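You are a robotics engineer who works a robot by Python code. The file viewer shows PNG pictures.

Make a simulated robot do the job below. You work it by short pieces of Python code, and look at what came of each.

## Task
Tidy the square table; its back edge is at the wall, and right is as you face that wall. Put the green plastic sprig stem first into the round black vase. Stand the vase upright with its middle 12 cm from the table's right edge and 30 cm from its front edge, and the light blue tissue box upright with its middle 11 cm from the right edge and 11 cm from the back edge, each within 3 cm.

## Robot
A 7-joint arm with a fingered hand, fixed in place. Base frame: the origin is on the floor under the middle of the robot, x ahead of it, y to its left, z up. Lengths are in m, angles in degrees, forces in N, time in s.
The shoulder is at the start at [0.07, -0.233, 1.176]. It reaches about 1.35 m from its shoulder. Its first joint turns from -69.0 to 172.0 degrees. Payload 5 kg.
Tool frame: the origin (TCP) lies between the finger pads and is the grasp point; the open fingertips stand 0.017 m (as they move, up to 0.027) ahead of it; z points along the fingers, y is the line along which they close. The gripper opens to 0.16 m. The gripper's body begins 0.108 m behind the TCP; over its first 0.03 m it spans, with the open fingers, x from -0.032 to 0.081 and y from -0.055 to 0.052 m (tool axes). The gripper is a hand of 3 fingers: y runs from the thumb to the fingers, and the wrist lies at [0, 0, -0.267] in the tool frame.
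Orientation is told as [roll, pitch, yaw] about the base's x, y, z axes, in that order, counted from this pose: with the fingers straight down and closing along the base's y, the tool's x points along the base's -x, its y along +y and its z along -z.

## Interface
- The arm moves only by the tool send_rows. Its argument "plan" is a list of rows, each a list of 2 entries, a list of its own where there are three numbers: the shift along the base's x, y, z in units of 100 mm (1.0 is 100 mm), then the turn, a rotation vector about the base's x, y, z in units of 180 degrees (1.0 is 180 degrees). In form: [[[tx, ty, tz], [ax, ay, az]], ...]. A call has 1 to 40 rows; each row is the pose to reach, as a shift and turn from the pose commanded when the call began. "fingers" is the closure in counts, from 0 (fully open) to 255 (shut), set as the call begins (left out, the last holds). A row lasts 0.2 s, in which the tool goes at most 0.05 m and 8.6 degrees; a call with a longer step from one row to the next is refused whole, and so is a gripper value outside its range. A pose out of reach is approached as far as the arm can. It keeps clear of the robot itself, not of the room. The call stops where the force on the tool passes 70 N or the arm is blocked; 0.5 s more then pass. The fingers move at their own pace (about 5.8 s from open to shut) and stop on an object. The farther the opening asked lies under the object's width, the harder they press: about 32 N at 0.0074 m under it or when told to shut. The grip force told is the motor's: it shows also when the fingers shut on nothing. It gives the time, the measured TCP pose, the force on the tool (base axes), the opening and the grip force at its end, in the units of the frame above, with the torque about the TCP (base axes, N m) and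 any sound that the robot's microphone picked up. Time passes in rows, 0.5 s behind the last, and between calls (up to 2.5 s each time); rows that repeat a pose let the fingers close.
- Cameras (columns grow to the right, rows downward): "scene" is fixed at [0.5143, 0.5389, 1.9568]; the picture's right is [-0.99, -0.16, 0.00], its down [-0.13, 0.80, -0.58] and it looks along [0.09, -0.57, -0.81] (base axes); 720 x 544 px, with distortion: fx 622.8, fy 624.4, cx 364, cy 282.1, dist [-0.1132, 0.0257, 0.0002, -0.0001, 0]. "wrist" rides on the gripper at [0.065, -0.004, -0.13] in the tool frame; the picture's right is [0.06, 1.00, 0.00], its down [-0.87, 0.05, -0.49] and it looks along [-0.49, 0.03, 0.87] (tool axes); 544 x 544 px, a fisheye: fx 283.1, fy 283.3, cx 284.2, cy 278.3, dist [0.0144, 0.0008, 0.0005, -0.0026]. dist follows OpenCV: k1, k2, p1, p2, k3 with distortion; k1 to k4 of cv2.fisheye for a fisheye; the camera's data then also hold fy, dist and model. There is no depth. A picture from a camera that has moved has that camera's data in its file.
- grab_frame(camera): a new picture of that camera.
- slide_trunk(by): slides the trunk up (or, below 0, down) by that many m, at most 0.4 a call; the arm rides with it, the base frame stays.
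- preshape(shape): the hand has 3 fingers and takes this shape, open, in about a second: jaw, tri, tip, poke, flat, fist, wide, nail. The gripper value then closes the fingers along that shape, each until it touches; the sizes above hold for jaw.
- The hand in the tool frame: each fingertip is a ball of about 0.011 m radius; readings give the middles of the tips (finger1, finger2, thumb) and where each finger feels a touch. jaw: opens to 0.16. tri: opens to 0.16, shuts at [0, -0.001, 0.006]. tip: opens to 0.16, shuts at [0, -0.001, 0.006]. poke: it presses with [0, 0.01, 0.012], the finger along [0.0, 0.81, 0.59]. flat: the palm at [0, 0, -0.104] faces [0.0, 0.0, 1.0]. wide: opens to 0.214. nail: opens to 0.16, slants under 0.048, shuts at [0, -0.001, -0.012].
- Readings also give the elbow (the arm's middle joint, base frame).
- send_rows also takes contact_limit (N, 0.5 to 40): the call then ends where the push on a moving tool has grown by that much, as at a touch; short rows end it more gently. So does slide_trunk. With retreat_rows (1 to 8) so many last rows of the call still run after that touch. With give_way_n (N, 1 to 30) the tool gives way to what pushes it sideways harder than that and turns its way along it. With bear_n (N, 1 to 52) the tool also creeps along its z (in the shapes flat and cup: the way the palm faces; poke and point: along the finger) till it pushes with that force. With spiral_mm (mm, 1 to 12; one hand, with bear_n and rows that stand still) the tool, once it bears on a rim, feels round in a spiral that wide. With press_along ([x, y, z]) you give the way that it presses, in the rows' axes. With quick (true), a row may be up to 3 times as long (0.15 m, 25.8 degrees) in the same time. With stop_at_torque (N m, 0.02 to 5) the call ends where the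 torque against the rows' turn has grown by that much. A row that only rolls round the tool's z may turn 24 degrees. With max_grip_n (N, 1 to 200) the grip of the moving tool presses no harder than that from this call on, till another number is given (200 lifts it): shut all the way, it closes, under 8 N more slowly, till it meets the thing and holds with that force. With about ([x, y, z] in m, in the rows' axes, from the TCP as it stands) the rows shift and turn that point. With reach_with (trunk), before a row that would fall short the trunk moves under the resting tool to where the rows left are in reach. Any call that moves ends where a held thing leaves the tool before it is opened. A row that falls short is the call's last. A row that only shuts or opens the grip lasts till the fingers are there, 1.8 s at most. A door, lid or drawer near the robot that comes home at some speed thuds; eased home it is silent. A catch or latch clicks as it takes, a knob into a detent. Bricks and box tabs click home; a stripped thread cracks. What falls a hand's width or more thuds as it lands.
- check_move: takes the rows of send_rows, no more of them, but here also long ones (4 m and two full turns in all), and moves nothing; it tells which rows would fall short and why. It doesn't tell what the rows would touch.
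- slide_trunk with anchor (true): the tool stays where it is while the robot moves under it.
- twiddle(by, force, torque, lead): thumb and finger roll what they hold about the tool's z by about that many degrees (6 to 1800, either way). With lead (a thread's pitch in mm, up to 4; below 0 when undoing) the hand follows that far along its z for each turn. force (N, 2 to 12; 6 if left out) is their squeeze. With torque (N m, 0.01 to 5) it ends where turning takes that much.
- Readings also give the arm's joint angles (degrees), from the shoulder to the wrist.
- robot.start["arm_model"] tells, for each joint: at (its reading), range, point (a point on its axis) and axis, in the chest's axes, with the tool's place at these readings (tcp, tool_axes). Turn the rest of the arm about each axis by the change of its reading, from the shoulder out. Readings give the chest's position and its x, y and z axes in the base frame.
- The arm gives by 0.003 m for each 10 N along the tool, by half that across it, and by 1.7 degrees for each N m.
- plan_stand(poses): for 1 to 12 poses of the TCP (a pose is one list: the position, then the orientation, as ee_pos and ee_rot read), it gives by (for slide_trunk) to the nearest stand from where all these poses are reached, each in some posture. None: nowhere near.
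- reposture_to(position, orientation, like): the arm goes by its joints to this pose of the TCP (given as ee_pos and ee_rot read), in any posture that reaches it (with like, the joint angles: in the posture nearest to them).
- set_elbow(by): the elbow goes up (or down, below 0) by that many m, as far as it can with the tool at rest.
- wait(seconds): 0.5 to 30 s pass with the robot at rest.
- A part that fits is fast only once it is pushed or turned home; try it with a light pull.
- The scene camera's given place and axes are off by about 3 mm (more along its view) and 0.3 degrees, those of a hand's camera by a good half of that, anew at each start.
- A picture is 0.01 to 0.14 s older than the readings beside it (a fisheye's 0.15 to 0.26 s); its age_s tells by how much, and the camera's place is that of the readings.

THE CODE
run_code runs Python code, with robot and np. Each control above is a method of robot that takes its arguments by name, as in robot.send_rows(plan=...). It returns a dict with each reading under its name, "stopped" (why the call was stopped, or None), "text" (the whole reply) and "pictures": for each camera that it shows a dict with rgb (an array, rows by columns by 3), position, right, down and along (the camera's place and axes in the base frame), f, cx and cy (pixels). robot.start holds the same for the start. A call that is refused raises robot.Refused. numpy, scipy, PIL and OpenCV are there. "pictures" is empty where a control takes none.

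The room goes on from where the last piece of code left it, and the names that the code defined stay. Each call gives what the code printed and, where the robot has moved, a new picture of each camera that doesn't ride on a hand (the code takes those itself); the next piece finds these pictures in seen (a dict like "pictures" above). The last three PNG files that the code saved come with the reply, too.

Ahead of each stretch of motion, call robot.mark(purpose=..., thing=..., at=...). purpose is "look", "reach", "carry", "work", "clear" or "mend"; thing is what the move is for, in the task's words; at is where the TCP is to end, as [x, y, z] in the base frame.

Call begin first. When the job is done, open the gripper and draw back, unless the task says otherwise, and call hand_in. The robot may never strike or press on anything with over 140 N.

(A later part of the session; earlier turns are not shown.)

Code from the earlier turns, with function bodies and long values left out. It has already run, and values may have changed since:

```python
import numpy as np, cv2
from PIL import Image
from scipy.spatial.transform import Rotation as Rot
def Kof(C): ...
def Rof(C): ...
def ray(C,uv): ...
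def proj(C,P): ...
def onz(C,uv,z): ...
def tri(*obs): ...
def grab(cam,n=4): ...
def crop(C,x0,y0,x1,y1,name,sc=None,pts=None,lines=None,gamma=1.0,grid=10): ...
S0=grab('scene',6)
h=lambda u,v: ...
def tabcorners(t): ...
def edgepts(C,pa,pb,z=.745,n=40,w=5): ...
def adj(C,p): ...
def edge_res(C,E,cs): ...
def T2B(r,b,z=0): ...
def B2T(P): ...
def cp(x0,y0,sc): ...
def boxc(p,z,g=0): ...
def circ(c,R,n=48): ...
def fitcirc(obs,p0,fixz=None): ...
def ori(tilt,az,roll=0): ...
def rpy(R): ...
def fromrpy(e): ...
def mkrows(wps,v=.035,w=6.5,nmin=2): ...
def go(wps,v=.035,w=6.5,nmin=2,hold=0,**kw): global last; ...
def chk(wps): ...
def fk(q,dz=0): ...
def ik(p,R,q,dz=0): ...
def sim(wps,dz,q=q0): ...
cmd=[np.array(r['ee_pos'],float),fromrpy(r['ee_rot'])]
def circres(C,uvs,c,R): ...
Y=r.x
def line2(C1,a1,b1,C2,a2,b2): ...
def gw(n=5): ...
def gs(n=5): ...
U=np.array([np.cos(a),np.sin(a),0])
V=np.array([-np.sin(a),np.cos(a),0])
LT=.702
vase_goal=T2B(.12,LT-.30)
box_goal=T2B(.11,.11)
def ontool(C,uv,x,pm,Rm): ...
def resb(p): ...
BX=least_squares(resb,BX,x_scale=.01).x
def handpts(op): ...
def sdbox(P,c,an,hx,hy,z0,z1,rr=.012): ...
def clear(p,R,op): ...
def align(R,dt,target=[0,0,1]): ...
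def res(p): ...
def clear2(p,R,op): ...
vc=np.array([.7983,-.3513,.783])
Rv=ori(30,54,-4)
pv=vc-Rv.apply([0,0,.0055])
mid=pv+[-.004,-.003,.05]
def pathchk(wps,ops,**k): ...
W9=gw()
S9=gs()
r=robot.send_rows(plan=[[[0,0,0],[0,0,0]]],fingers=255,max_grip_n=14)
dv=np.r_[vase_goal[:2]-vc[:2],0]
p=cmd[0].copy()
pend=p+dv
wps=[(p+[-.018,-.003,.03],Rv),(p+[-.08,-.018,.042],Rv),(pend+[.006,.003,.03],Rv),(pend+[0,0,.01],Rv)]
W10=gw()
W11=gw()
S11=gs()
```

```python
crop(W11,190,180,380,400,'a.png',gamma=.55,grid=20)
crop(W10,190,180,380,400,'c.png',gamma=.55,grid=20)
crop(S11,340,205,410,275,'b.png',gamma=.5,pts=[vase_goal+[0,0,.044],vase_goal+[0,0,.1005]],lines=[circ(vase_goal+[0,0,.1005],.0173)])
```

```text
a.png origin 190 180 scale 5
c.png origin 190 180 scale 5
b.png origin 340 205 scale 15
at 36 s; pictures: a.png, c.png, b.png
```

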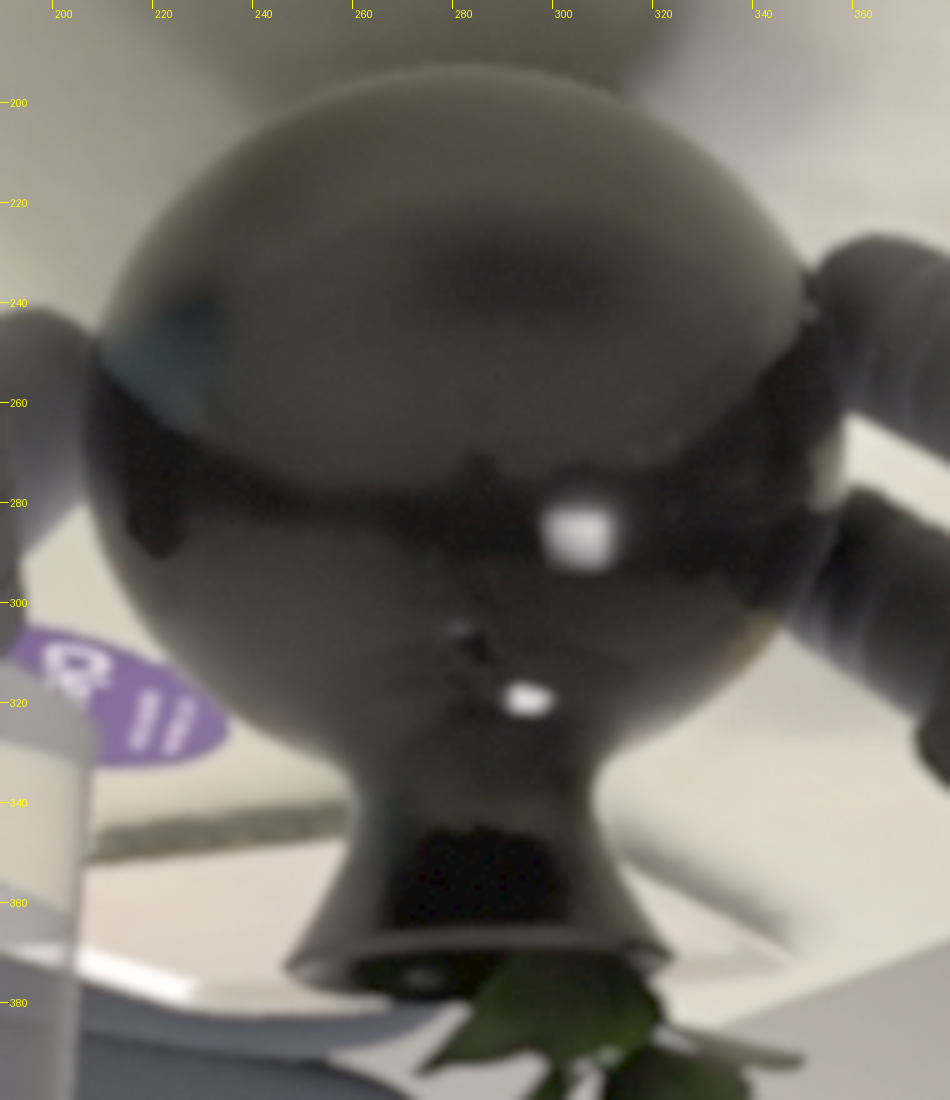

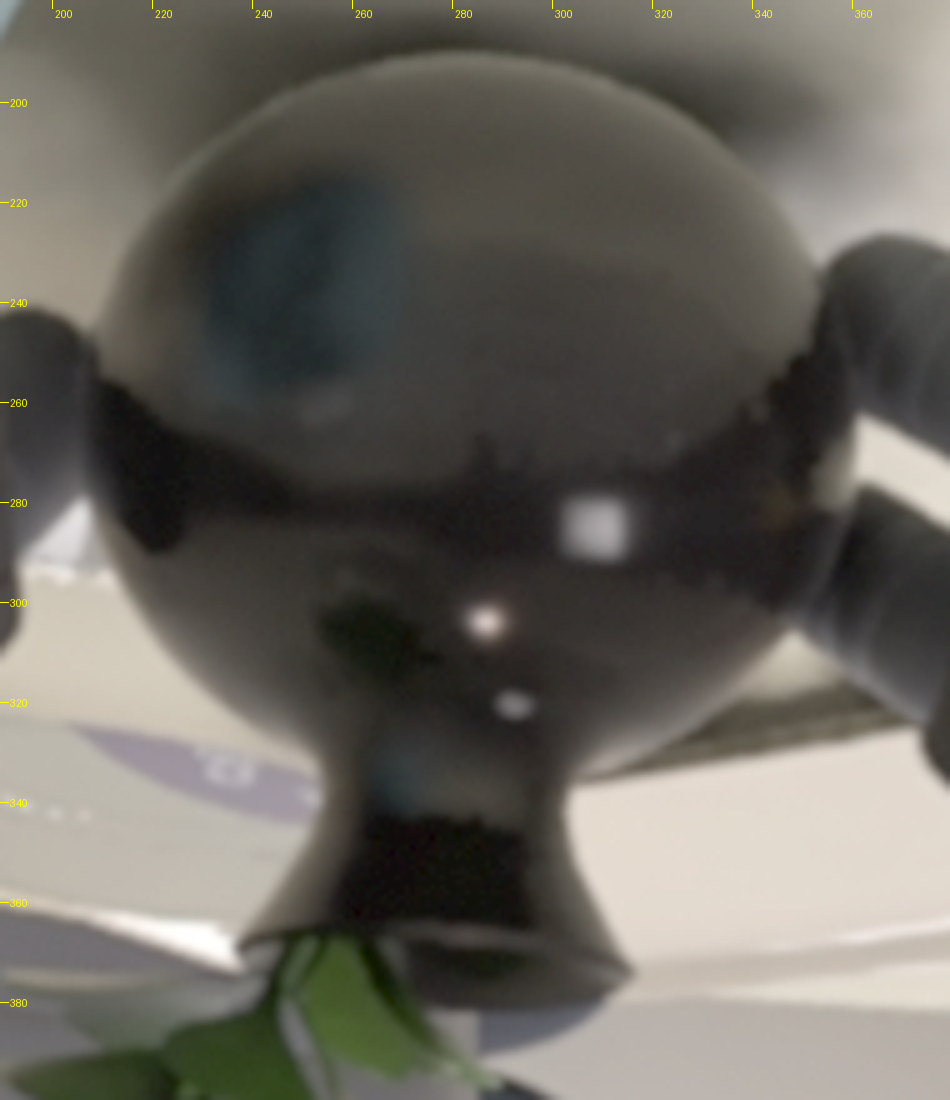

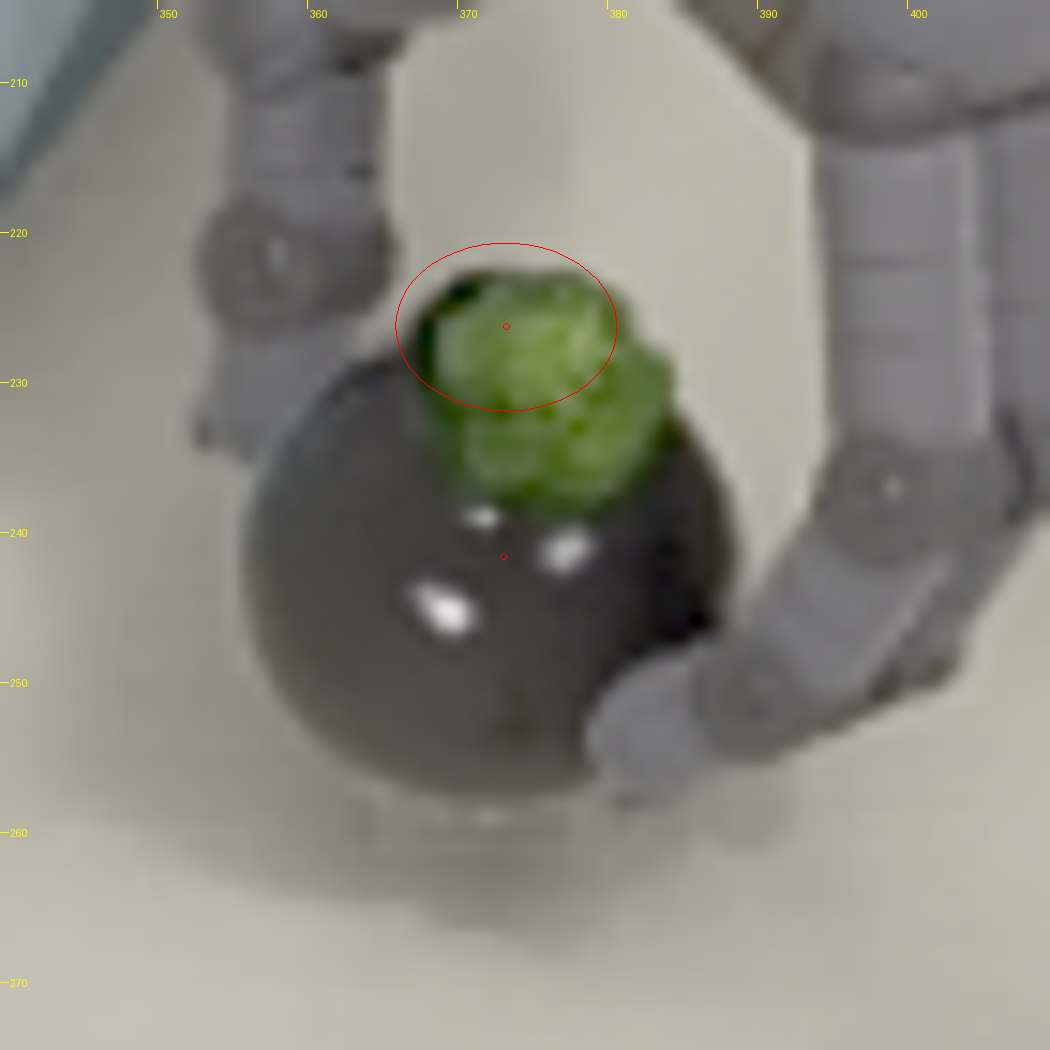

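```python
hd=np.array([np.cos(np.radians(58.6)),np.sin(np.radians(58.6)),0]); hl=np.cross([0,0,1],hd)
ax_v=np.array([0,0,1.])+hl*np.tan(np.radians(5))+hd*np.tan(np.radians(2)); ax_v/=np.linalg.norm(ax_v)
Rv2=align(Rv,Rv.inv().apply(ax_v)); c=cmd[0]+Rv.apply([0,0,.0055]); p2=c-Rv2.apply([0,0,.0055])+[-.001,-.001,0]
go([(p2+[0,0,-.005],Rv2),(p2+[0,0,-.016],Rv2)],v=.002,w=2.5,contact_limit=3)
W12=gw(); crop(W12,0,0,544,544,'w.png',gamma=.6,grid=50,pts=[vase_goal+[0,0,.034],vase_goal+[0,0,.0905]])
```

```text
11 rows; cmd [ 0.6485 -0.413   0.7879] [  3.5 -31.5  55.6] stopped: stopped in row 9: the force on the tool changed by as much as was asked; the commanded pose now lies on the row's line, as far along as the tool got
clock: 37.8
ee_pos: [0.6485, -0.413, 0.7879]
ee_rot: [3.5, -31.5, 55.6]
contact_force: [-0.3, 0.3, -1.5]
wrist_torque: [-0.03, 0.04, -0.01]
gripper_width: 0.0701
grasp_force: 14.3
shape: jaw
fingertips: [[0.0143, 0.0445, 0.0059], [-0.0155, 0.0454, 0.0063], [0.0, -0.048, 0.0051]]
touch: [[0.0121, 0.0364, 0.0062], [-0.0132, 0.0367, 0.0061], [-0.002, -0.0397, 0.0049]]
joint angles: [28.6, 72.4, -47.6, 108.1, -52.4, -0.6, -34.4]
elbow: [0.1852, -0.7599, 1.1993]
joints allow a turn about the tool's z of: [210.0, -140.0]
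trunk travel left (down, up): [-0.747, 0.193]
chest position: [0.0017, -0.0083, 1.3573]
chest axes: [[1.0, 0.0, -0.0028], [0.0, 1.0, 0.0059], [0.0028, -0.0059, 1.0]]
stopped in row 9: the force on the tool changed by as much as was asked; the commanded pose now lies on the row's line, as far along as the tool got
w.png origin 0 0 scale 2
at 38 s; pictures: scene, w.png
```

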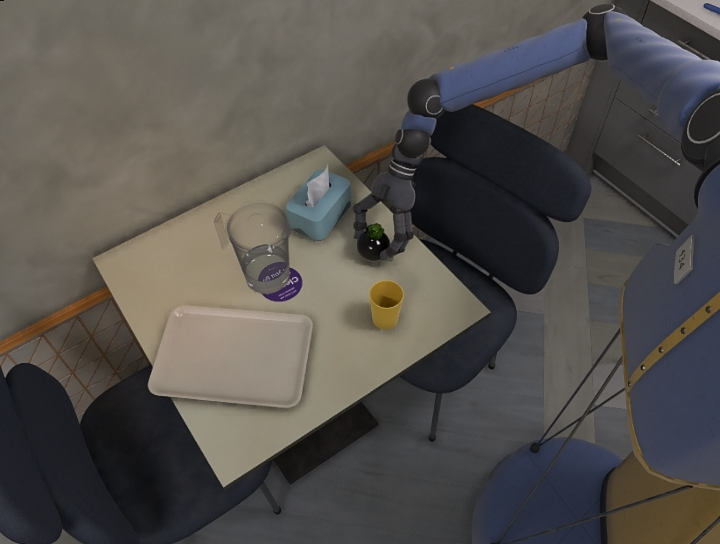

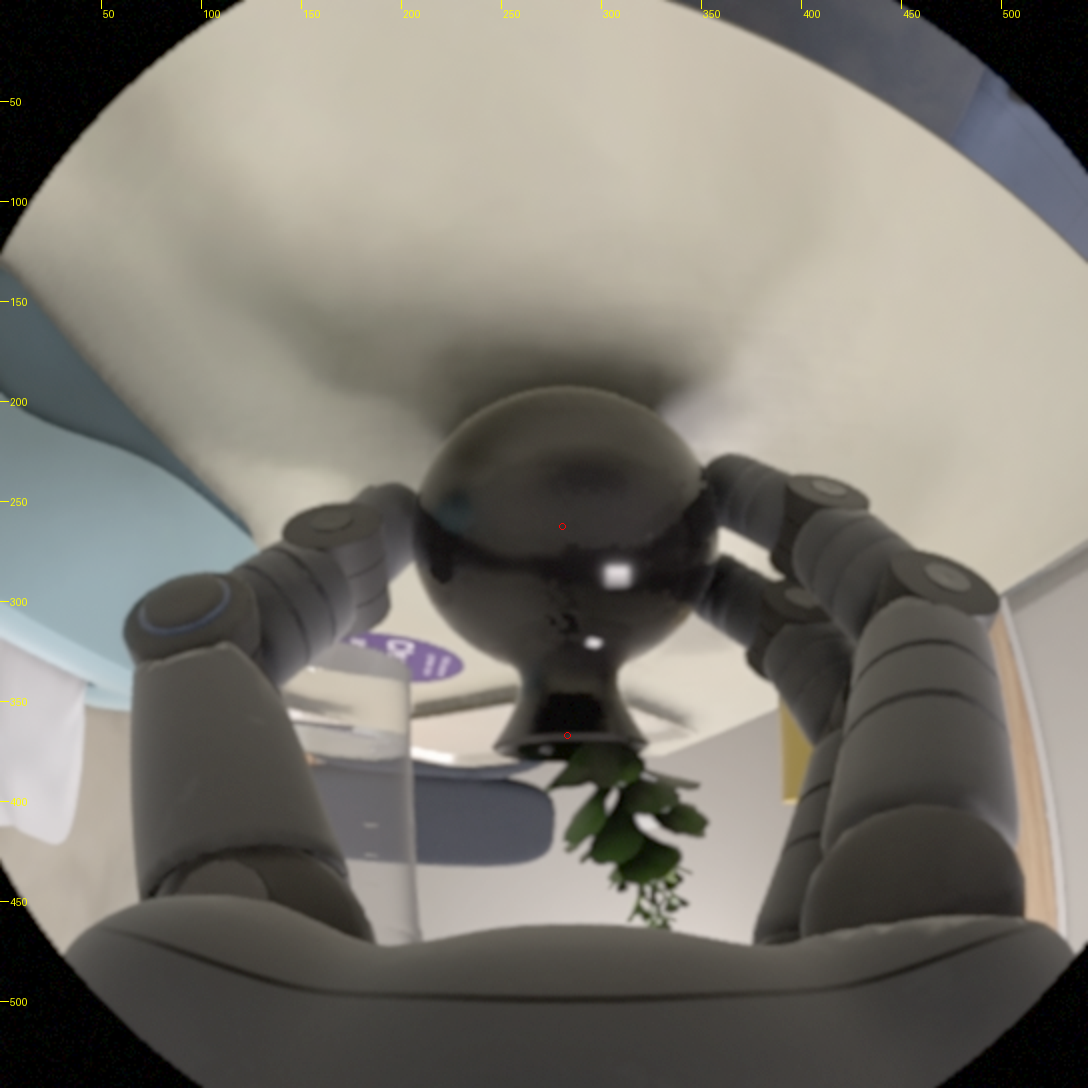

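```python
robot.mark(purpose='clear',thing='round black vase',at=(cmd[0]+[-.02,-.04,.11]).round(3).tolist())
r=robot.send_rows(plan=[[[0,0,0],[0,0,0]]],fingers=96); print(r['text'])
vc=vase_goal+[0,0,.033]
ba=np.degrees(BX[2])
for tl in (0,10,15):
    Rb=ori(tl,ba); bc=np.array([BX[0],BX[1],.803]); pb=bc-Rb.apply([0,0,.006])
    Rb2=ori(tl,45); pb2=np.r_[box_goal[:2],.803]-Rb2.apply([0,0,.006])
    print(tl,clear(pb,Rb,.135),clear(pb2,Rb2,.122))
    w_=[(cmd[0]+[-.02,-.04,.11],cmd[1]),(pb+[-.005,-.015,.135],Rb),(pb,Rb),(pb2,Rb2),(pb2+[0,0,.14],Rb2)]
    chk(w_); sim(w_,.18,np.array(r['joint angles']))
W13=gw(); crop(W13,0,0,544,544,'w.png',gamma=.6,grid=50,pts=[vase_goal+[0,0,.034],vase_goal+[0,0,.0905]])
```

```text
clock: 39.1
ee_pos: [0.6484, -0.413, 0.788]
ee_rot: [3.6, -31.7, 55.7]
contact_force: [0.0, -0.2, 0.2]
mean force: [-0.22, 0.13, 0.04]
wrist_torque: [0.02, 0.0, -0.03]
gripper_width: 0.0978
grasp_force: 0.1
shape: jaw
fingertips: [[0.0142, 0.0604, 0.0068], [-0.0151, 0.0594, 0.0064], [-0.001, -0.0623, 0.0048]]
joint angles: [28.6, 72.5, -47.6, 108.2, -52.3, -0.6, -34.5]
elbow: [0.1852, -0.7599, 1.1993]
joints allow a turn about the tool's z of: [210.0, -140.0]
trunk travel left (down, up): [-0.747, 0.193]
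chest position: [0.0016, -0.0082, 1.3573]
chest axes: [[1.0, 0.0, -0.0028], [0.0, 1.0, 0.0059], [0.0028, -0.0059, 1.0]]
0 {'jug': 0.126, 'spout': 0.159, 'box': 0.01, 'tissue': 0.011, 'table': 0.041, 'wall': 0.135} {'jug': 0.2, 'spout': 0.242, 'box': -0.036, 'tissue': -0.006, 'table': 0.041, 'wall': 0.025}
every row is in reach
fingertips at the last pose, as now bent (base frame): [[0.797, -0.59, 0.942], [0.818, -0.568, 0.943], [0.894, -0.665, 0.944]]
[ 0.6285 -0.453   0.8979] [ 31.  81. -44. 113. -56.   7. -30.] err 0.0 elbow [ 0.15 -0.78  1.28]
[ 0.8019 -0.5287  0.944 ] [ 89.  57. -95.  84. -84.   0. -43.] err 0.0 elbow [ 0.41 -0.68  1.35]
[ 0.8069 -0.5137  0.809 ] [ 80.  54. -98.  79. -74.  -3. -44.] err 0.0 elbow [ 0.43 -0.66  1.29]
[ 0.8504 -0.6226  0.809 ] [ 80.  52. -96.  61. -74.   1. -35.] err 0.0 elbow [ 0.44 -0.65  1.28]
[ 0.8504 -0.6226  0.949 ] [ 90.  54. -97.  66. -84.   3. -33.] err 0.0 elbow [ 0.43 -0.67  1.35]
10 {'jug': 0.153, 'spout': 0.182, 'box': 0.009, 'tissue': 0.009, 'table': 0.038, 'wall': 0.133} {'jug': 0.207, 'spout': 0.25, 'box': -0.033, 'tissue': -0.006, 'table': 0.038, 'wall': 0.025}
every row is in reach
fingertips at the last pose, as now bent (base frame): [[0.797, -0.589, 0.94], [0.818, -0.569, 0.946], [0.894, -0.665, 0.944]]
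[ 0.6285 -0.453   0.8979] [ 31.  81. -44. 113. -56.   7. -30.] err 0.0 elbow [ 0.15 -0.78  1.28]
[ 0.8016 -0.5297  0.9439] [ 78.  61. -78.  83. -84.   1. -49.] err 0.0 elbow [ 0.37 -0.71  1.3 ]
[ 0.8066 -0.5147  0.8089] [ 69.  58. -81.  78. -73.  -1. -51.] err 0.0 elbow [ 0.38 -0.69  1.24]
[ 0.8497 -0.6233  0.8089] [ 69.  57. -79.  65. -72.  -1. -40.] err 0.0 elbow [ 0.39 -0.68  1.24]
[ 0.8497 -0.6233  0.9489] [ 78.  60. -76.  69. -83.  -1. -36.] err 0.0 elbow [ 0.38 -0.7   1.3 ]
15 {'jug': 0.163, 'spout': 0.19, 'box': 0.009, 'tissue': 0.006, 'table': 0.037, 'wall': 0.131} {'jug': 0.207, 'spout': 0.255, 'box': -0.032, 'tissue': -0.005, 'table': 0.037, 'wall': 0.025}
every row is in reach
fingertips at the last pose, as now bent (base frame): [[0.797, -0.589, 0.938], [0.818, -0.569, 0.947], [0.894, -0.665, 0.944]]
[ 0.6285 -0.453   0.8979] [ 31.  81. -44. 113. -56.   7. -30.] err 0.0 elbow [ 0.15 -0.78  1.28]
[ 0.8014 -0.5302  0.9438] [ 71.  62. -69.  82. -84.   2. -52.] err 0.0 elbow [ 0.35 -0.71  1.27]
[ 0.8064 -0.5152  0.8088] [ 63.  59. -71.  78. -74.  -0. -55.] err 0.0 elbow [ 0.36 -0.69  1.22]
[ 0.8493 -0.6237  0.8088] [ 63.  59. -69.  66. -71.  -1. -42.] err 0.0 elbow [ 0.36 -0.69  1.22]
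[ 0.8493 -0.6237  0.9488] [ 72.  61. -67.  71. -82.  -1. -38.] err 0.0 elbow [ 0.36 -0.71  1.28]
w.png origin 0 0 scale 2
at 39 s; pictures: scene, w.png
```

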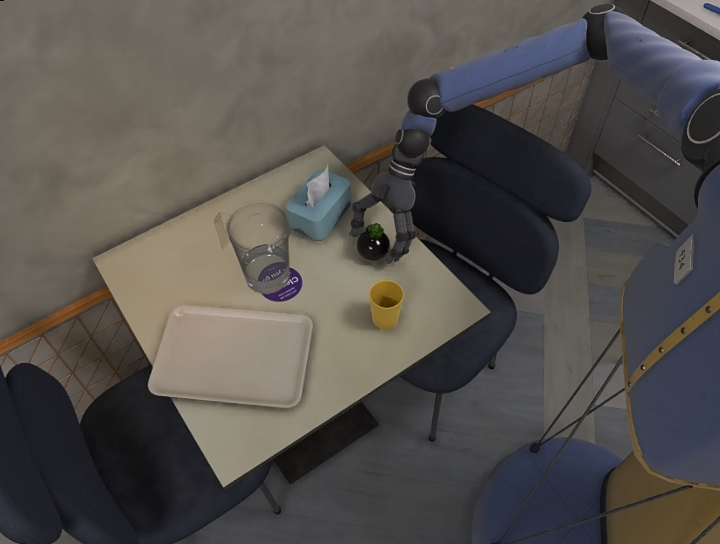

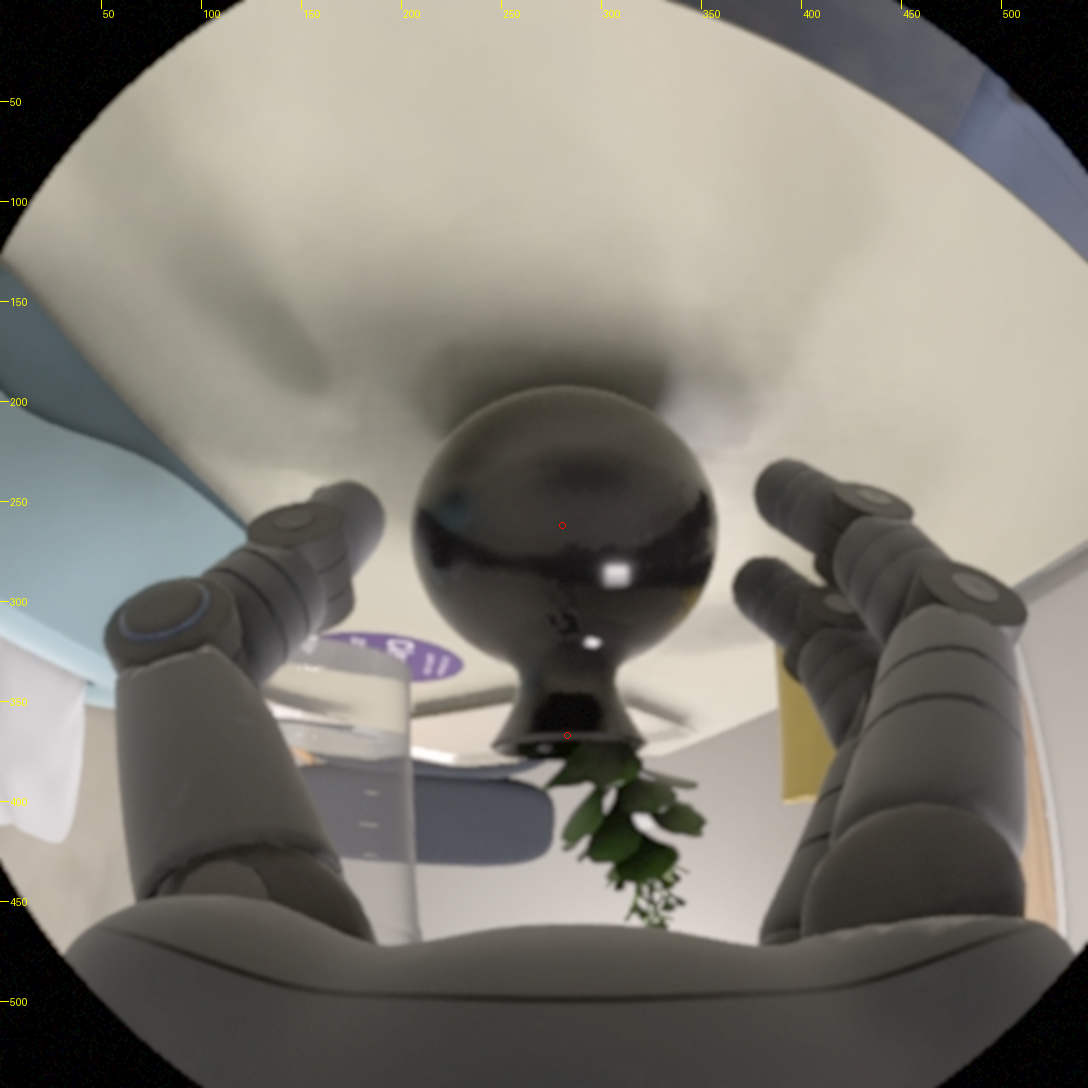

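```python
Rb=ori(12,ba); bc=np.array([BX[0],BX[1],.806]); pb=bc-Rb.apply([0,0,.006])
p=cmd[0].copy(); Rh=Rot.from_rotvec((Rb*cmd[1].inv()).as_rotvec()*.5)*cmd[1]
wps=[(p+[-.024,-.04,.10],cmd[1]),(p+[.025,-.075,.16],Rh),(pb+[-.018,-.003,.135],Rb),(pb+[0,0,.06],Rb)]
pathchk(wps,[.11,.138],v=.03)
print(robot.check_move(plan=mkrows(wps,v=.03))['text'])
```

```text
[ 0.6438 -0.4156  0.7958] 0.11 {'jug': 0.175, 'spout': 0.212, 'box': 0.059, 'tissue': 0.097, 'table': 0.024, 'wall': 0.312, 'sprig': 0.023}
[ 0.6359 -0.4213  0.8121] 0.112 {'jug': 0.183, 'spout': 0.213, 'box': 0.063, 'tissue': 0.102, 'table': 0.04, 'wall': 0.313, 'sprig': 0.029}
[ 0.6281 -0.431   0.8378] 0.114 {'jug': 0.193, 'spout': 0.212, 'box': 0.066, 'tissue': 0.105, 'table': 0.066, 'wall': 0.312, 'sprig': 0.029}
[ 0.6249 -0.4419  0.864 ] 0.116 {'jug': 0.2, 'spout': 0.212, 'box': 0.07, 'tissue': 0.103, 'table': 0.092, 'wall': 0.306, 'sprig': 0.037}
[ 0.6246 -0.454   0.89  ] 0.117 {'jug': 0.206, 'spout': 0.215, 'box': 0.078, 'tissue': 0.098, 'table': 0.118, 'wall': 0.298, 'sprig': 0.042}
[ 0.6333 -0.4654  0.9144] 0.119 {'jug': 0.205, 'spout': 0.214, 'box': 0.087, 'tissue': 0.085, 'table': 0.142, 'wall': 0.284, 'sprig': 0.045}
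[ 0.6496 -0.4761  0.9353] 0.121 {'jug': 0.198, 'spout': 0.211, 'box': 0.096, 'tissue': 0.071, 'table': 0.163, 'wall': 0.266, 'sprig': 0.049}
[ 0.6721 -0.4874  0.9478] 0.123 {'jug': 0.189, 'spout': 0.209, 'box': 0.103, 'tissue': 0.055, 'table': 0.175, 'wall': 0.244, 'sprig': 0.051}
[ 0.699  -0.4972  0.9479] 0.125 {'jug': 0.181, 'spout': 0.208, 'box': 0.103, 'tissue': 0.037, 'table': 0.176, 'wall': 0.219, 'sprig': 0.047}
[ 0.7264 -0.5051  0.9477] 0.127 {'jug': 0.174, 'spout': 0.202, 'box': 0.103, 'tissue': 0.033, 'table': 0.176, 'wall': 0.196, 'sprig': 0.052}
[ 0.7542 -0.512   0.9475] 0.129 {'jug': 0.17, 'spout': 0.191, 'box': 0.103, 'tissue': 0.034, 'table': 0.176, 'wall': 0.172, 'sprig': 0.063}
[ 0.7823 -0.5174  0.9471] 0.131 {'jug': 0.168, 'spout': 0.181, 'box': 0.103, 'tissue': 0.049, 'table': 0.176, 'wall': 0.149, 'sprig': 0.078}
[ 0.7994 -0.5177  0.9284] 0.132 {'jug': 0.161, 'spout': 0.173, 'box': 0.086, 'tissue': 0.052, 'table': 0.157, 'wall': 0.136, 'sprig': 0.079}
[ 0.8047 -0.5167  0.9003] 0.134 {'jug': 0.159, 'spout': 0.173, 'box': 0.058, 'tissue': 0.05, 'table': 0.129, 'wall': 0.132, 'sprig': 0.072}
[ 0.8063 -0.5156  0.8814] 0.136 {'jug': 0.159, 'spout': 0.173, 'box': 0.041, 'tissue': 0.048, 'table': 0.11, 'wall': 0.131, 'sprig': 0.07}
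[ 0.8065 -0.5149  0.8719] 0.138 {'jug': 0.159, 'spout': 0.174, 'box': 0.034, 'tissue': 0.046, 'table': 0.1, 'wall': 0.131, 'sprig': 0.069}
every row is in reach
fingertips at the last pose, as now bent (base frame): [[0.745, -0.505, 0.862], [0.755, -0.478, 0.869], [0.865, -0.534, 0.867]]
at 39 s; pictures: scene
```

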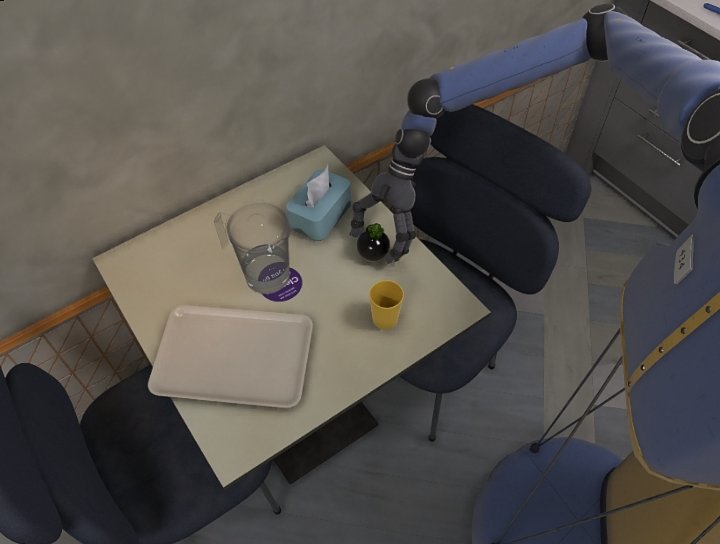

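```python
robot.mark(purpose='reach',thing='light blue tissue box',at=pb.round(3).tolist())
wps=[(p+[-.010,-.015,.04],cmd[1]),(p+[-.018,-.04,.10],cmd[1])]+wps[1:]
go(wps,v=.03,fingers=35)
W14=gw(); crop(W14,0,0,544,544,'w.png',gamma=.7,grid=50,pts=[vase_goal+[0,0,.034],vase_goal+[0,0,.0905]],lines=[np.linspace(boxc(BX,BX[5])[i],boxc(BX,BX[5])[(i+1)%4],20) for i in range(4)])
```

```text
16 rows; cmd [ 0.8065 -0.5149  0.8719] [  0.  -12.   69.8] stopped: None
clock: 43.0
ee_pos: [0.8066, -0.5135, 0.8715]
ee_rot: [0.1, -12.4, 69.9]
contact_force: [0.3, -0.8, 0.2]
wrist_torque: [0.04, -0.02, -0.01]
gripper_width: 0.1387
grasp_force: 0.1
shape: jaw
fingertips: [[0.0149, 0.0808, 0.0065], [-0.0148, 0.0801, 0.0077], [0.0001, -0.0809, 0.005]]
joint angles: [79.4, 60.6, -89.0, 83.6, -72.9, 4.7, -47.3]
elbow: [0.3756, -0.7049, 1.2975]
joints allow a turn about the tool's z of: [220.0, -130.0]
trunk travel left (down, up): [-0.747, 0.193]
chest position: [0.0064, -0.0075, 1.3537]
chest axes: [[1.0, 0.0001, -0.0042], [-0.0001, 1.0, 0.0057], [0.0042, -0.0057, 1.0]]
w.png origin 0 0 scale 2
at 43 s; pictures: scene, w.png
```

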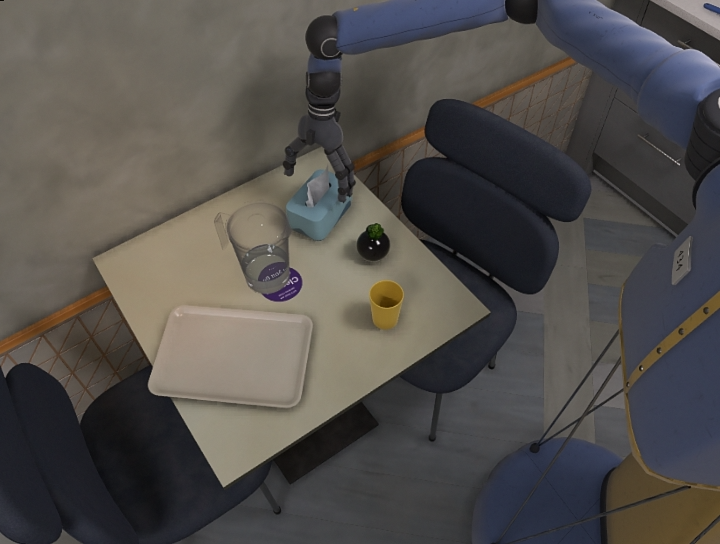

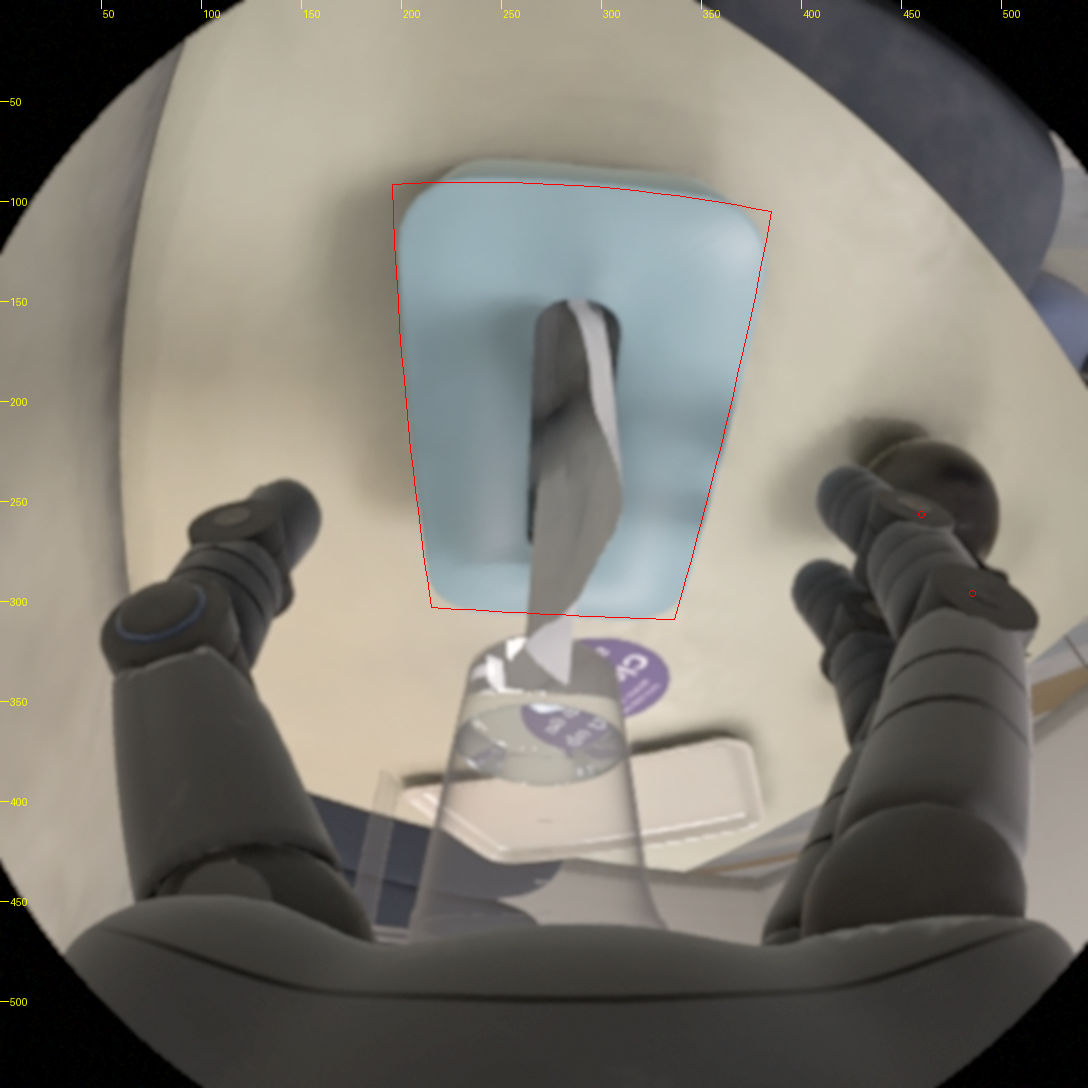

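```python
go([(pb+[-.001,-.0015,0],Rb)],v=.016,fingers=50)
r=robot.send_rows(plan=[[[0,0,0],[0,0,0]]],fingers=255,max_grip_n=15); print(r['text'])
W15=gw(); crop(W15,0,0,544,544,'w.png',gamma=.7,grid=50,lines=[np.linspace(boxc(BX,BX[5])[i],boxc(BX,BX[5])[(i+1)%4],20) for i in range(4)]+[np.linspace(T2B(0,0),T2B(.7,0),40),np.linspace(T2B(0,0),T2B(0,.7),40)])
```

```text
6 rows; cmd [ 0.8055 -0.5164  0.8119] [  0.  -12.   69.8] stopped: None
clock: 44.7
ee_pos: [0.8047, -0.5164, 0.8115]
ee_rot: [0.2, -12.4, 69.9]
contact_force: [-0.5, 0.2, 0.1]
wrist_torque: [0.03, 0.02, -0.02]
gripper_width: 0.1269
grasp_force: 0.1
shape: jaw
fingertips: [[0.0151, 0.0745, 0.0064], [-0.0151, 0.0751, 0.0061], [0.0, -0.076, 0.0046]]
joint angles: [75.1, 59.5, -89.5, 81.1, -68.5, 3.7, -49.1]
elbow: [0.3785, -0.6974, 1.2723]
joints allow a turn about the tool's z of: [230.0, -130.0]
trunk travel left (down, up): [-0.747, 0.193]
chest position: [0.0064, -0.0075, 1.3537]
chest axes: [[1.0, 0.0, -0.0042], [0.0, 1.0, 0.0057], [0.0042, -0.0057, 1.0]]
clock: 46.6
ee_pos: [0.8049, -0.5162, 0.8116]
ee_rot: [0.1, -12.5, 69.9]
contact_force: [-0.4, 0.6, 0.2]
mean force: [0.03, 0.16, -0.1]
wrist_torque: [0.01, -0.06, 0.01]
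gripper_width: 0.0989
grasp_force: 14.9
shape: jaw
fingertips: [[0.015, 0.06, 0.0062], [-0.0146, 0.0592, 0.0056], [-0.0004, -0.0653, 0.0045]]
touch: [[0.0154, 0.0511, 0.0072], [-0.0148, 0.0509, 0.0073], [0.0, -0.0561, 0.0053]]
joint angles: [75.1, 59.5, -89.5, 81.1, -68.5, 3.7, -49.1]
elbow: [0.3785, -0.6974, 1.2723]
joints allow a turn about the tool's z of: [230.0, -130.0]
trunk travel left (down, up): [-0.747, 0.193]
chest position: [0.0065, -0.0075, 1.3537]
chest axes: [[1.0, 0.0, -0.0043], [0.0, 1.0, 0.0057], [0.0043, -0.0057, 1.0]]
w.png origin 0 0 scale 2
at 47 s; pictures: scene, w.png
```

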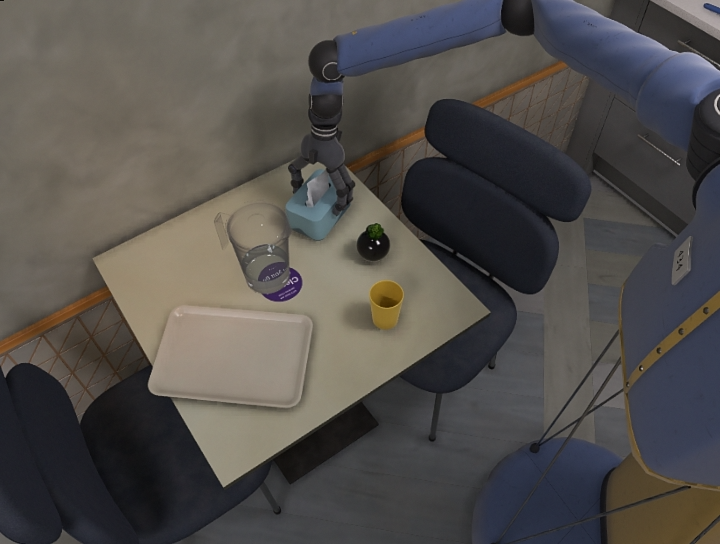

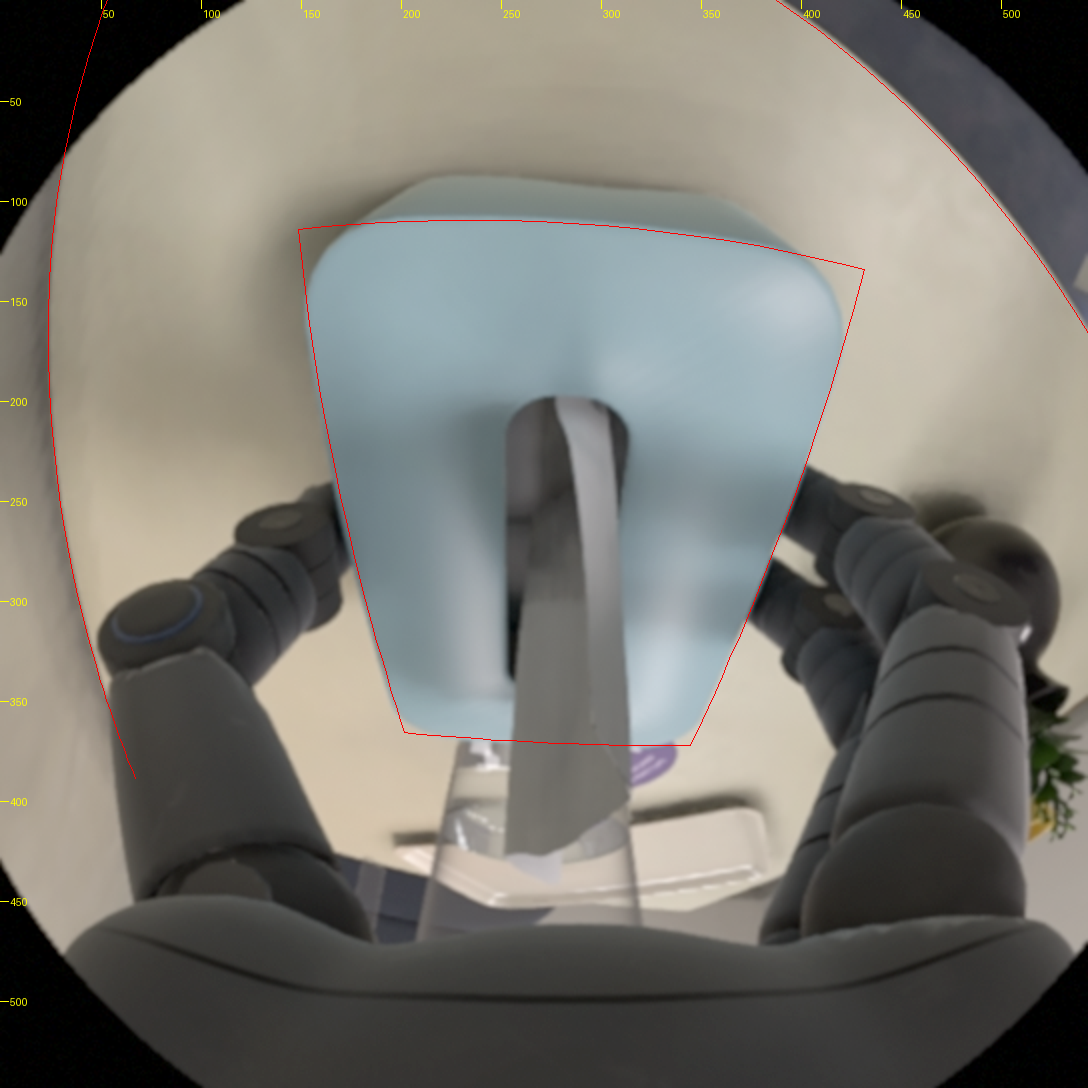

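```python
Rz=Rot.from_euler('z',np.degrees(Y[3])-ba,degrees=True); Rb2=Rz*Rb
ob=np.array([.8072-.8049,-.5142+.5162,0]); pb2=np.r_[box_goal[:2],cmd[0][2]]-Rz.apply(ob)+V*.001
p=cmd[0].copy(); D=pb2-p
robot.mark(purpose='carry',thing='light blue tissue box',at=pb2.round(3).tolist())
go([(p+D*.08+[0,0,.025],Rb),(p+D*.92+[0,0,.025],Rb2),(pb2+[0,0,.01],Rb2)],v=.016,w=4)
W16=gw(); BX2=np.r_[box_goal[:2],Y[3],BX[3:]]
crop(W16,0,0,544,544,'w.png',gamma=.7,grid=50,lines=[np.linspace(boxc(BX2,BX[5]+.01)[i],boxc(BX2,BX[5]+.01)[(i+1)%4],20) for i in range(4)]+[np.linspace(T2B(0,0),T2B(.7,0),40),np.linspace(T2B(0,0),T2B(0,.7),40)])
```

```text
12 rows; cmd [ 0.8468 -0.6227  0.8219] [  0.  -12.   44.9] stopped: None
clock: 49.9
ee_pos: [0.8466, -0.6209, 0.8225]
ee_rot: [0.0, -12.3, 45.0]
contact_force: [-0.4, 0.0, -2.4]
wrist_torque: [0.01, -0.01, 0.02]
gripper_width: 0.0981
grasp_force: 15.1
shape: jaw
fingertips: [[0.0149, 0.059, 0.006], [-0.0152, 0.058, 0.0056], [-0.0004, -0.0653, 0.0045]]
touch: [[0.0146, 0.0504, 0.0075], [-0.0154, 0.0504, 0.0072], [-0.0007, -0.056, 0.0053]]
joint angles: [74.9, 60.1, -87.5, 70.4, -67.3, 3.2, -35.3]
elbow: [0.3746, -0.7004, 1.277]
joints allow a turn about the tool's z of: [210.0, -150.0]
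trunk travel left (down, up): [-0.747, 0.193]
chest position: [0.0059, -0.008, 1.3561]
chest axes: [[1.0, 0.0, -0.0045], [0.0, 1.0, 0.0061], [0.0045, -0.0061, 1.0]]
w.png origin 0 0 scale 2
at 50 s; pictures: scene, w.png
```

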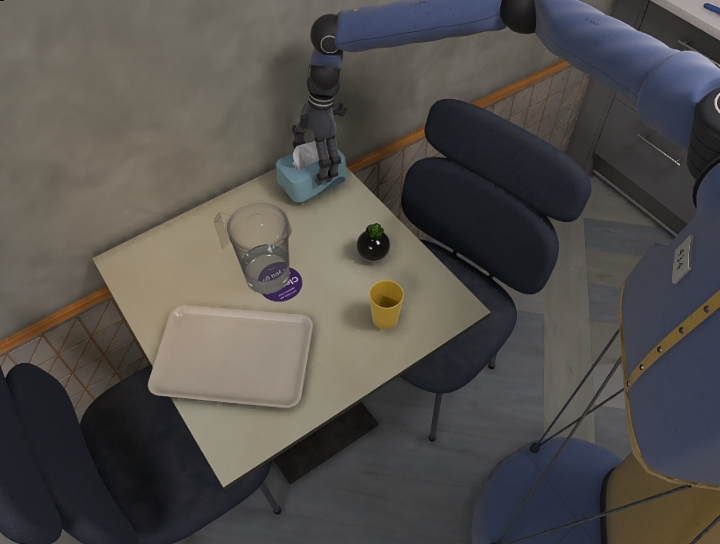

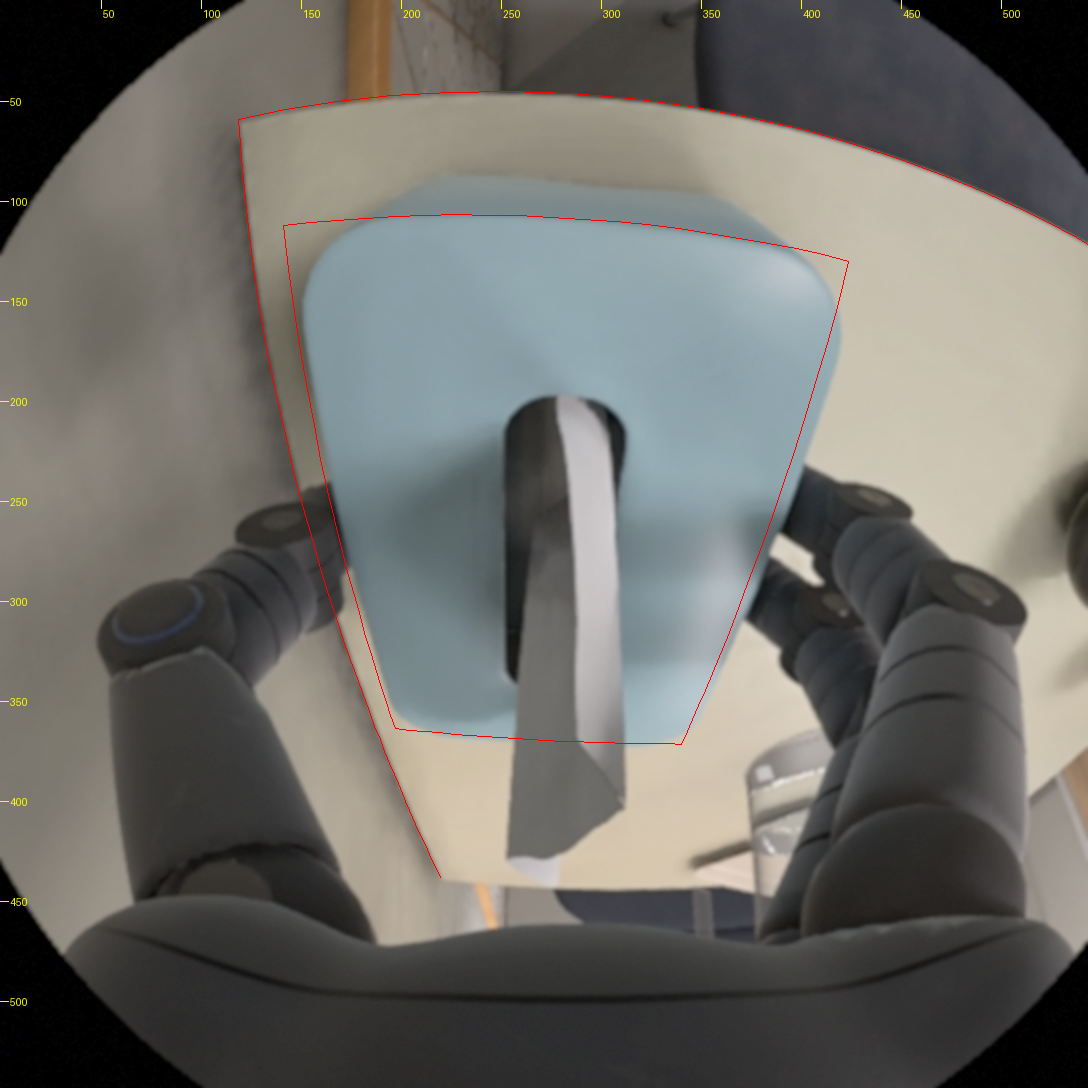

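```python
go([(cmd[0]+[0,0,-.016],Rb2)],v=.002,contact_limit=4)
```

```text
11 rows; cmd [ 0.846  -0.6206  0.8126] [  0.  -12.3  45. ] stopped: stopped in row 10: the force on the tool changed by as much as was asked; the commanded pose now lies on the row's line, as far along as the tool got
clock: 52.3
ee_pos: [0.846, -0.6206, 0.8126]
ee_rot: [0.0, -12.3, 45.0]
contact_force: [-0.2, -0.4, -1.1]
wrist_torque: [0.02, 0.02, 0.04]
gripper_width: 0.0981
grasp_force: 14.8
shape: jaw
fingertips: [[0.0149, 0.059, 0.006], [-0.0152, 0.058, 0.0056], [-0.0004, -0.0653, 0.0045]]
touch: [[0.0153, 0.0502, 0.0069], [-0.015, 0.05, 0.0067], [0.0003, -0.0557, 0.0057]]
joint angles: [74.2, 59.7, -87.5, 69.7, -66.6, 3.3, -35.7]
elbow: [0.3712, -0.697, 1.2705]
joints allow a turn about the tool's z of: [220.0, -150.0]
trunk travel left (down, up): [-0.747, 0.193]
chest position: [0.0059, -0.008, 1.3561]
chest axes: [[1.0, 0.0, -0.0045], [0.0, 1.0, 0.0061], [0.0045, -0.0061, 1.0]]
stopped in row 10: the force on the tool changed by as much as was asked; the commanded pose now lies on the row's line, as far along as the tool got
at 52 s; pictures: scene
```

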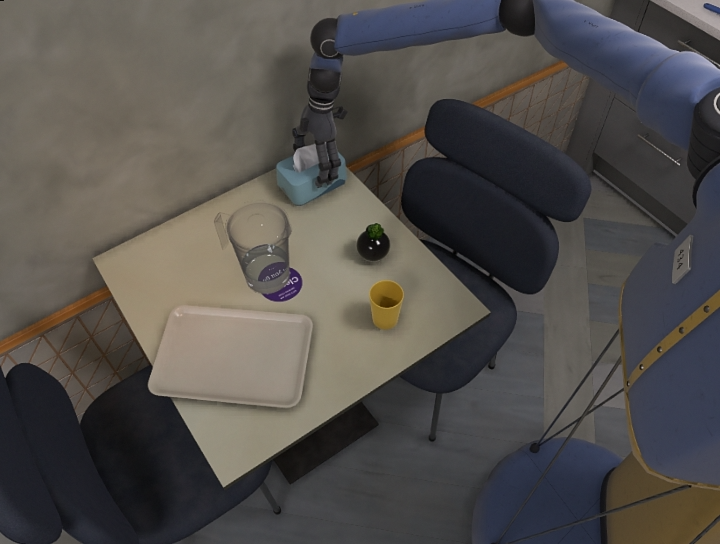

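```python
p=cmd[0].copy(); pe=p+V*.09-U*.09+[0,0,.22]
robot.mark(purpose='clear',thing='light blue tissue box',at=pe.round(3).tolist())
wps=[(p+[0,0,.04]+V*.002,cmd[1]),(p+[0,0,.13]+V*.025-U*.02,cmd[1]),(pe,ori(16,45))]
t=robot.check_move(plan=mkrows(wps,v=.028))['text']; print(t)
r=robot.send_rows(plan=[[[0,0,0],[0,0,0]]],fingers=58); print(r['gripper_width'],r['fingertips'])
if 'every row' in t: go(wps,v=.028,fingers=0)
W17=gw(); S17=gs()
L=[np.linspace(boxc(BX2,BX[5])[i],boxc(BX2,BX[5])[(i+1)%4],20) for i in range(4)]+[np.linspace(T2B(0,0),T2B(LT,0),40),np.linspace(T2B(0,0),T2B(0,LT),40),np.linspace(T2B(0,LT),T2B(LT,LT),40),circ(Y[18:21],Y[21])]
crop(W17,0,0,544,544,'w.png',gamma=.7,grid=50,lines=L,pts=[vase_goal+[0,0,.034],vase_goal+[0,0,.0905]])
crop(S17,210,120,500,340,'a.png',sc=4,gamma=.7,grid=20,lines=L,pts=[vase_goal+[0,0,.034],vase_goal+[0,0,.0905]])
Image.fromarray(np.clip(np.abs(S17['rgb'].astype(int)-S0['rgb'])*4,0,255).astype(np.uint8)).save('d.png')
```

```text
every row is in reach
fingertips at the last pose, as now bent (base frame): [[0.668, -0.589, 1.021], [0.689, -0.569, 1.03], [0.766, -0.666, 1.026]]
0.1208 [[0.0153, 0.0724, 0.0052], [-0.0152, 0.0717, 0.007], [-0.0008, -0.074, 0.0048]]
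12 rows; cmd [ 0.7187 -0.6205  1.0326] [  0. -16.  45.] stopped: None
clock: 56.8
ee_pos: [0.7208, -0.6222, 1.0314]
ee_rot: [0.0, -16.0, 45.0]
contact_force: [0.1, -0.1, -0.9]
wrist_torque: [0.03, 0.0, 0.03]
gripper_width: 0.1595
grasp_force: 0.0
shape: jaw
fingertips: [[0.0149, 0.0912, 0.0057], [-0.0149, 0.0909, 0.0065], [0.0002, -0.0919, 0.0049]]
joint angles: [92.4, 77.6, -89.1, 96.3, -78.6, 7.4, -25.2]
elbow: [0.2299, -0.7732, 1.3612]
joints allow a turn about the tool's z of: [200.0, -140.0]
trunk travel left (down, up): [-0.747, 0.193]
chest position: [0.0046, -0.0084, 1.3554]
chest axes: [[1.0, -0.0003, -0.0034], [0.0003, 1.0, 0.0063], [0.0034, -0.0063, 1.0]]
w.png origin 0 0 scale 2
a.png origin 210 120 scale 4
at 57 s; pictures: scene, w.png, a.png, d.png
```

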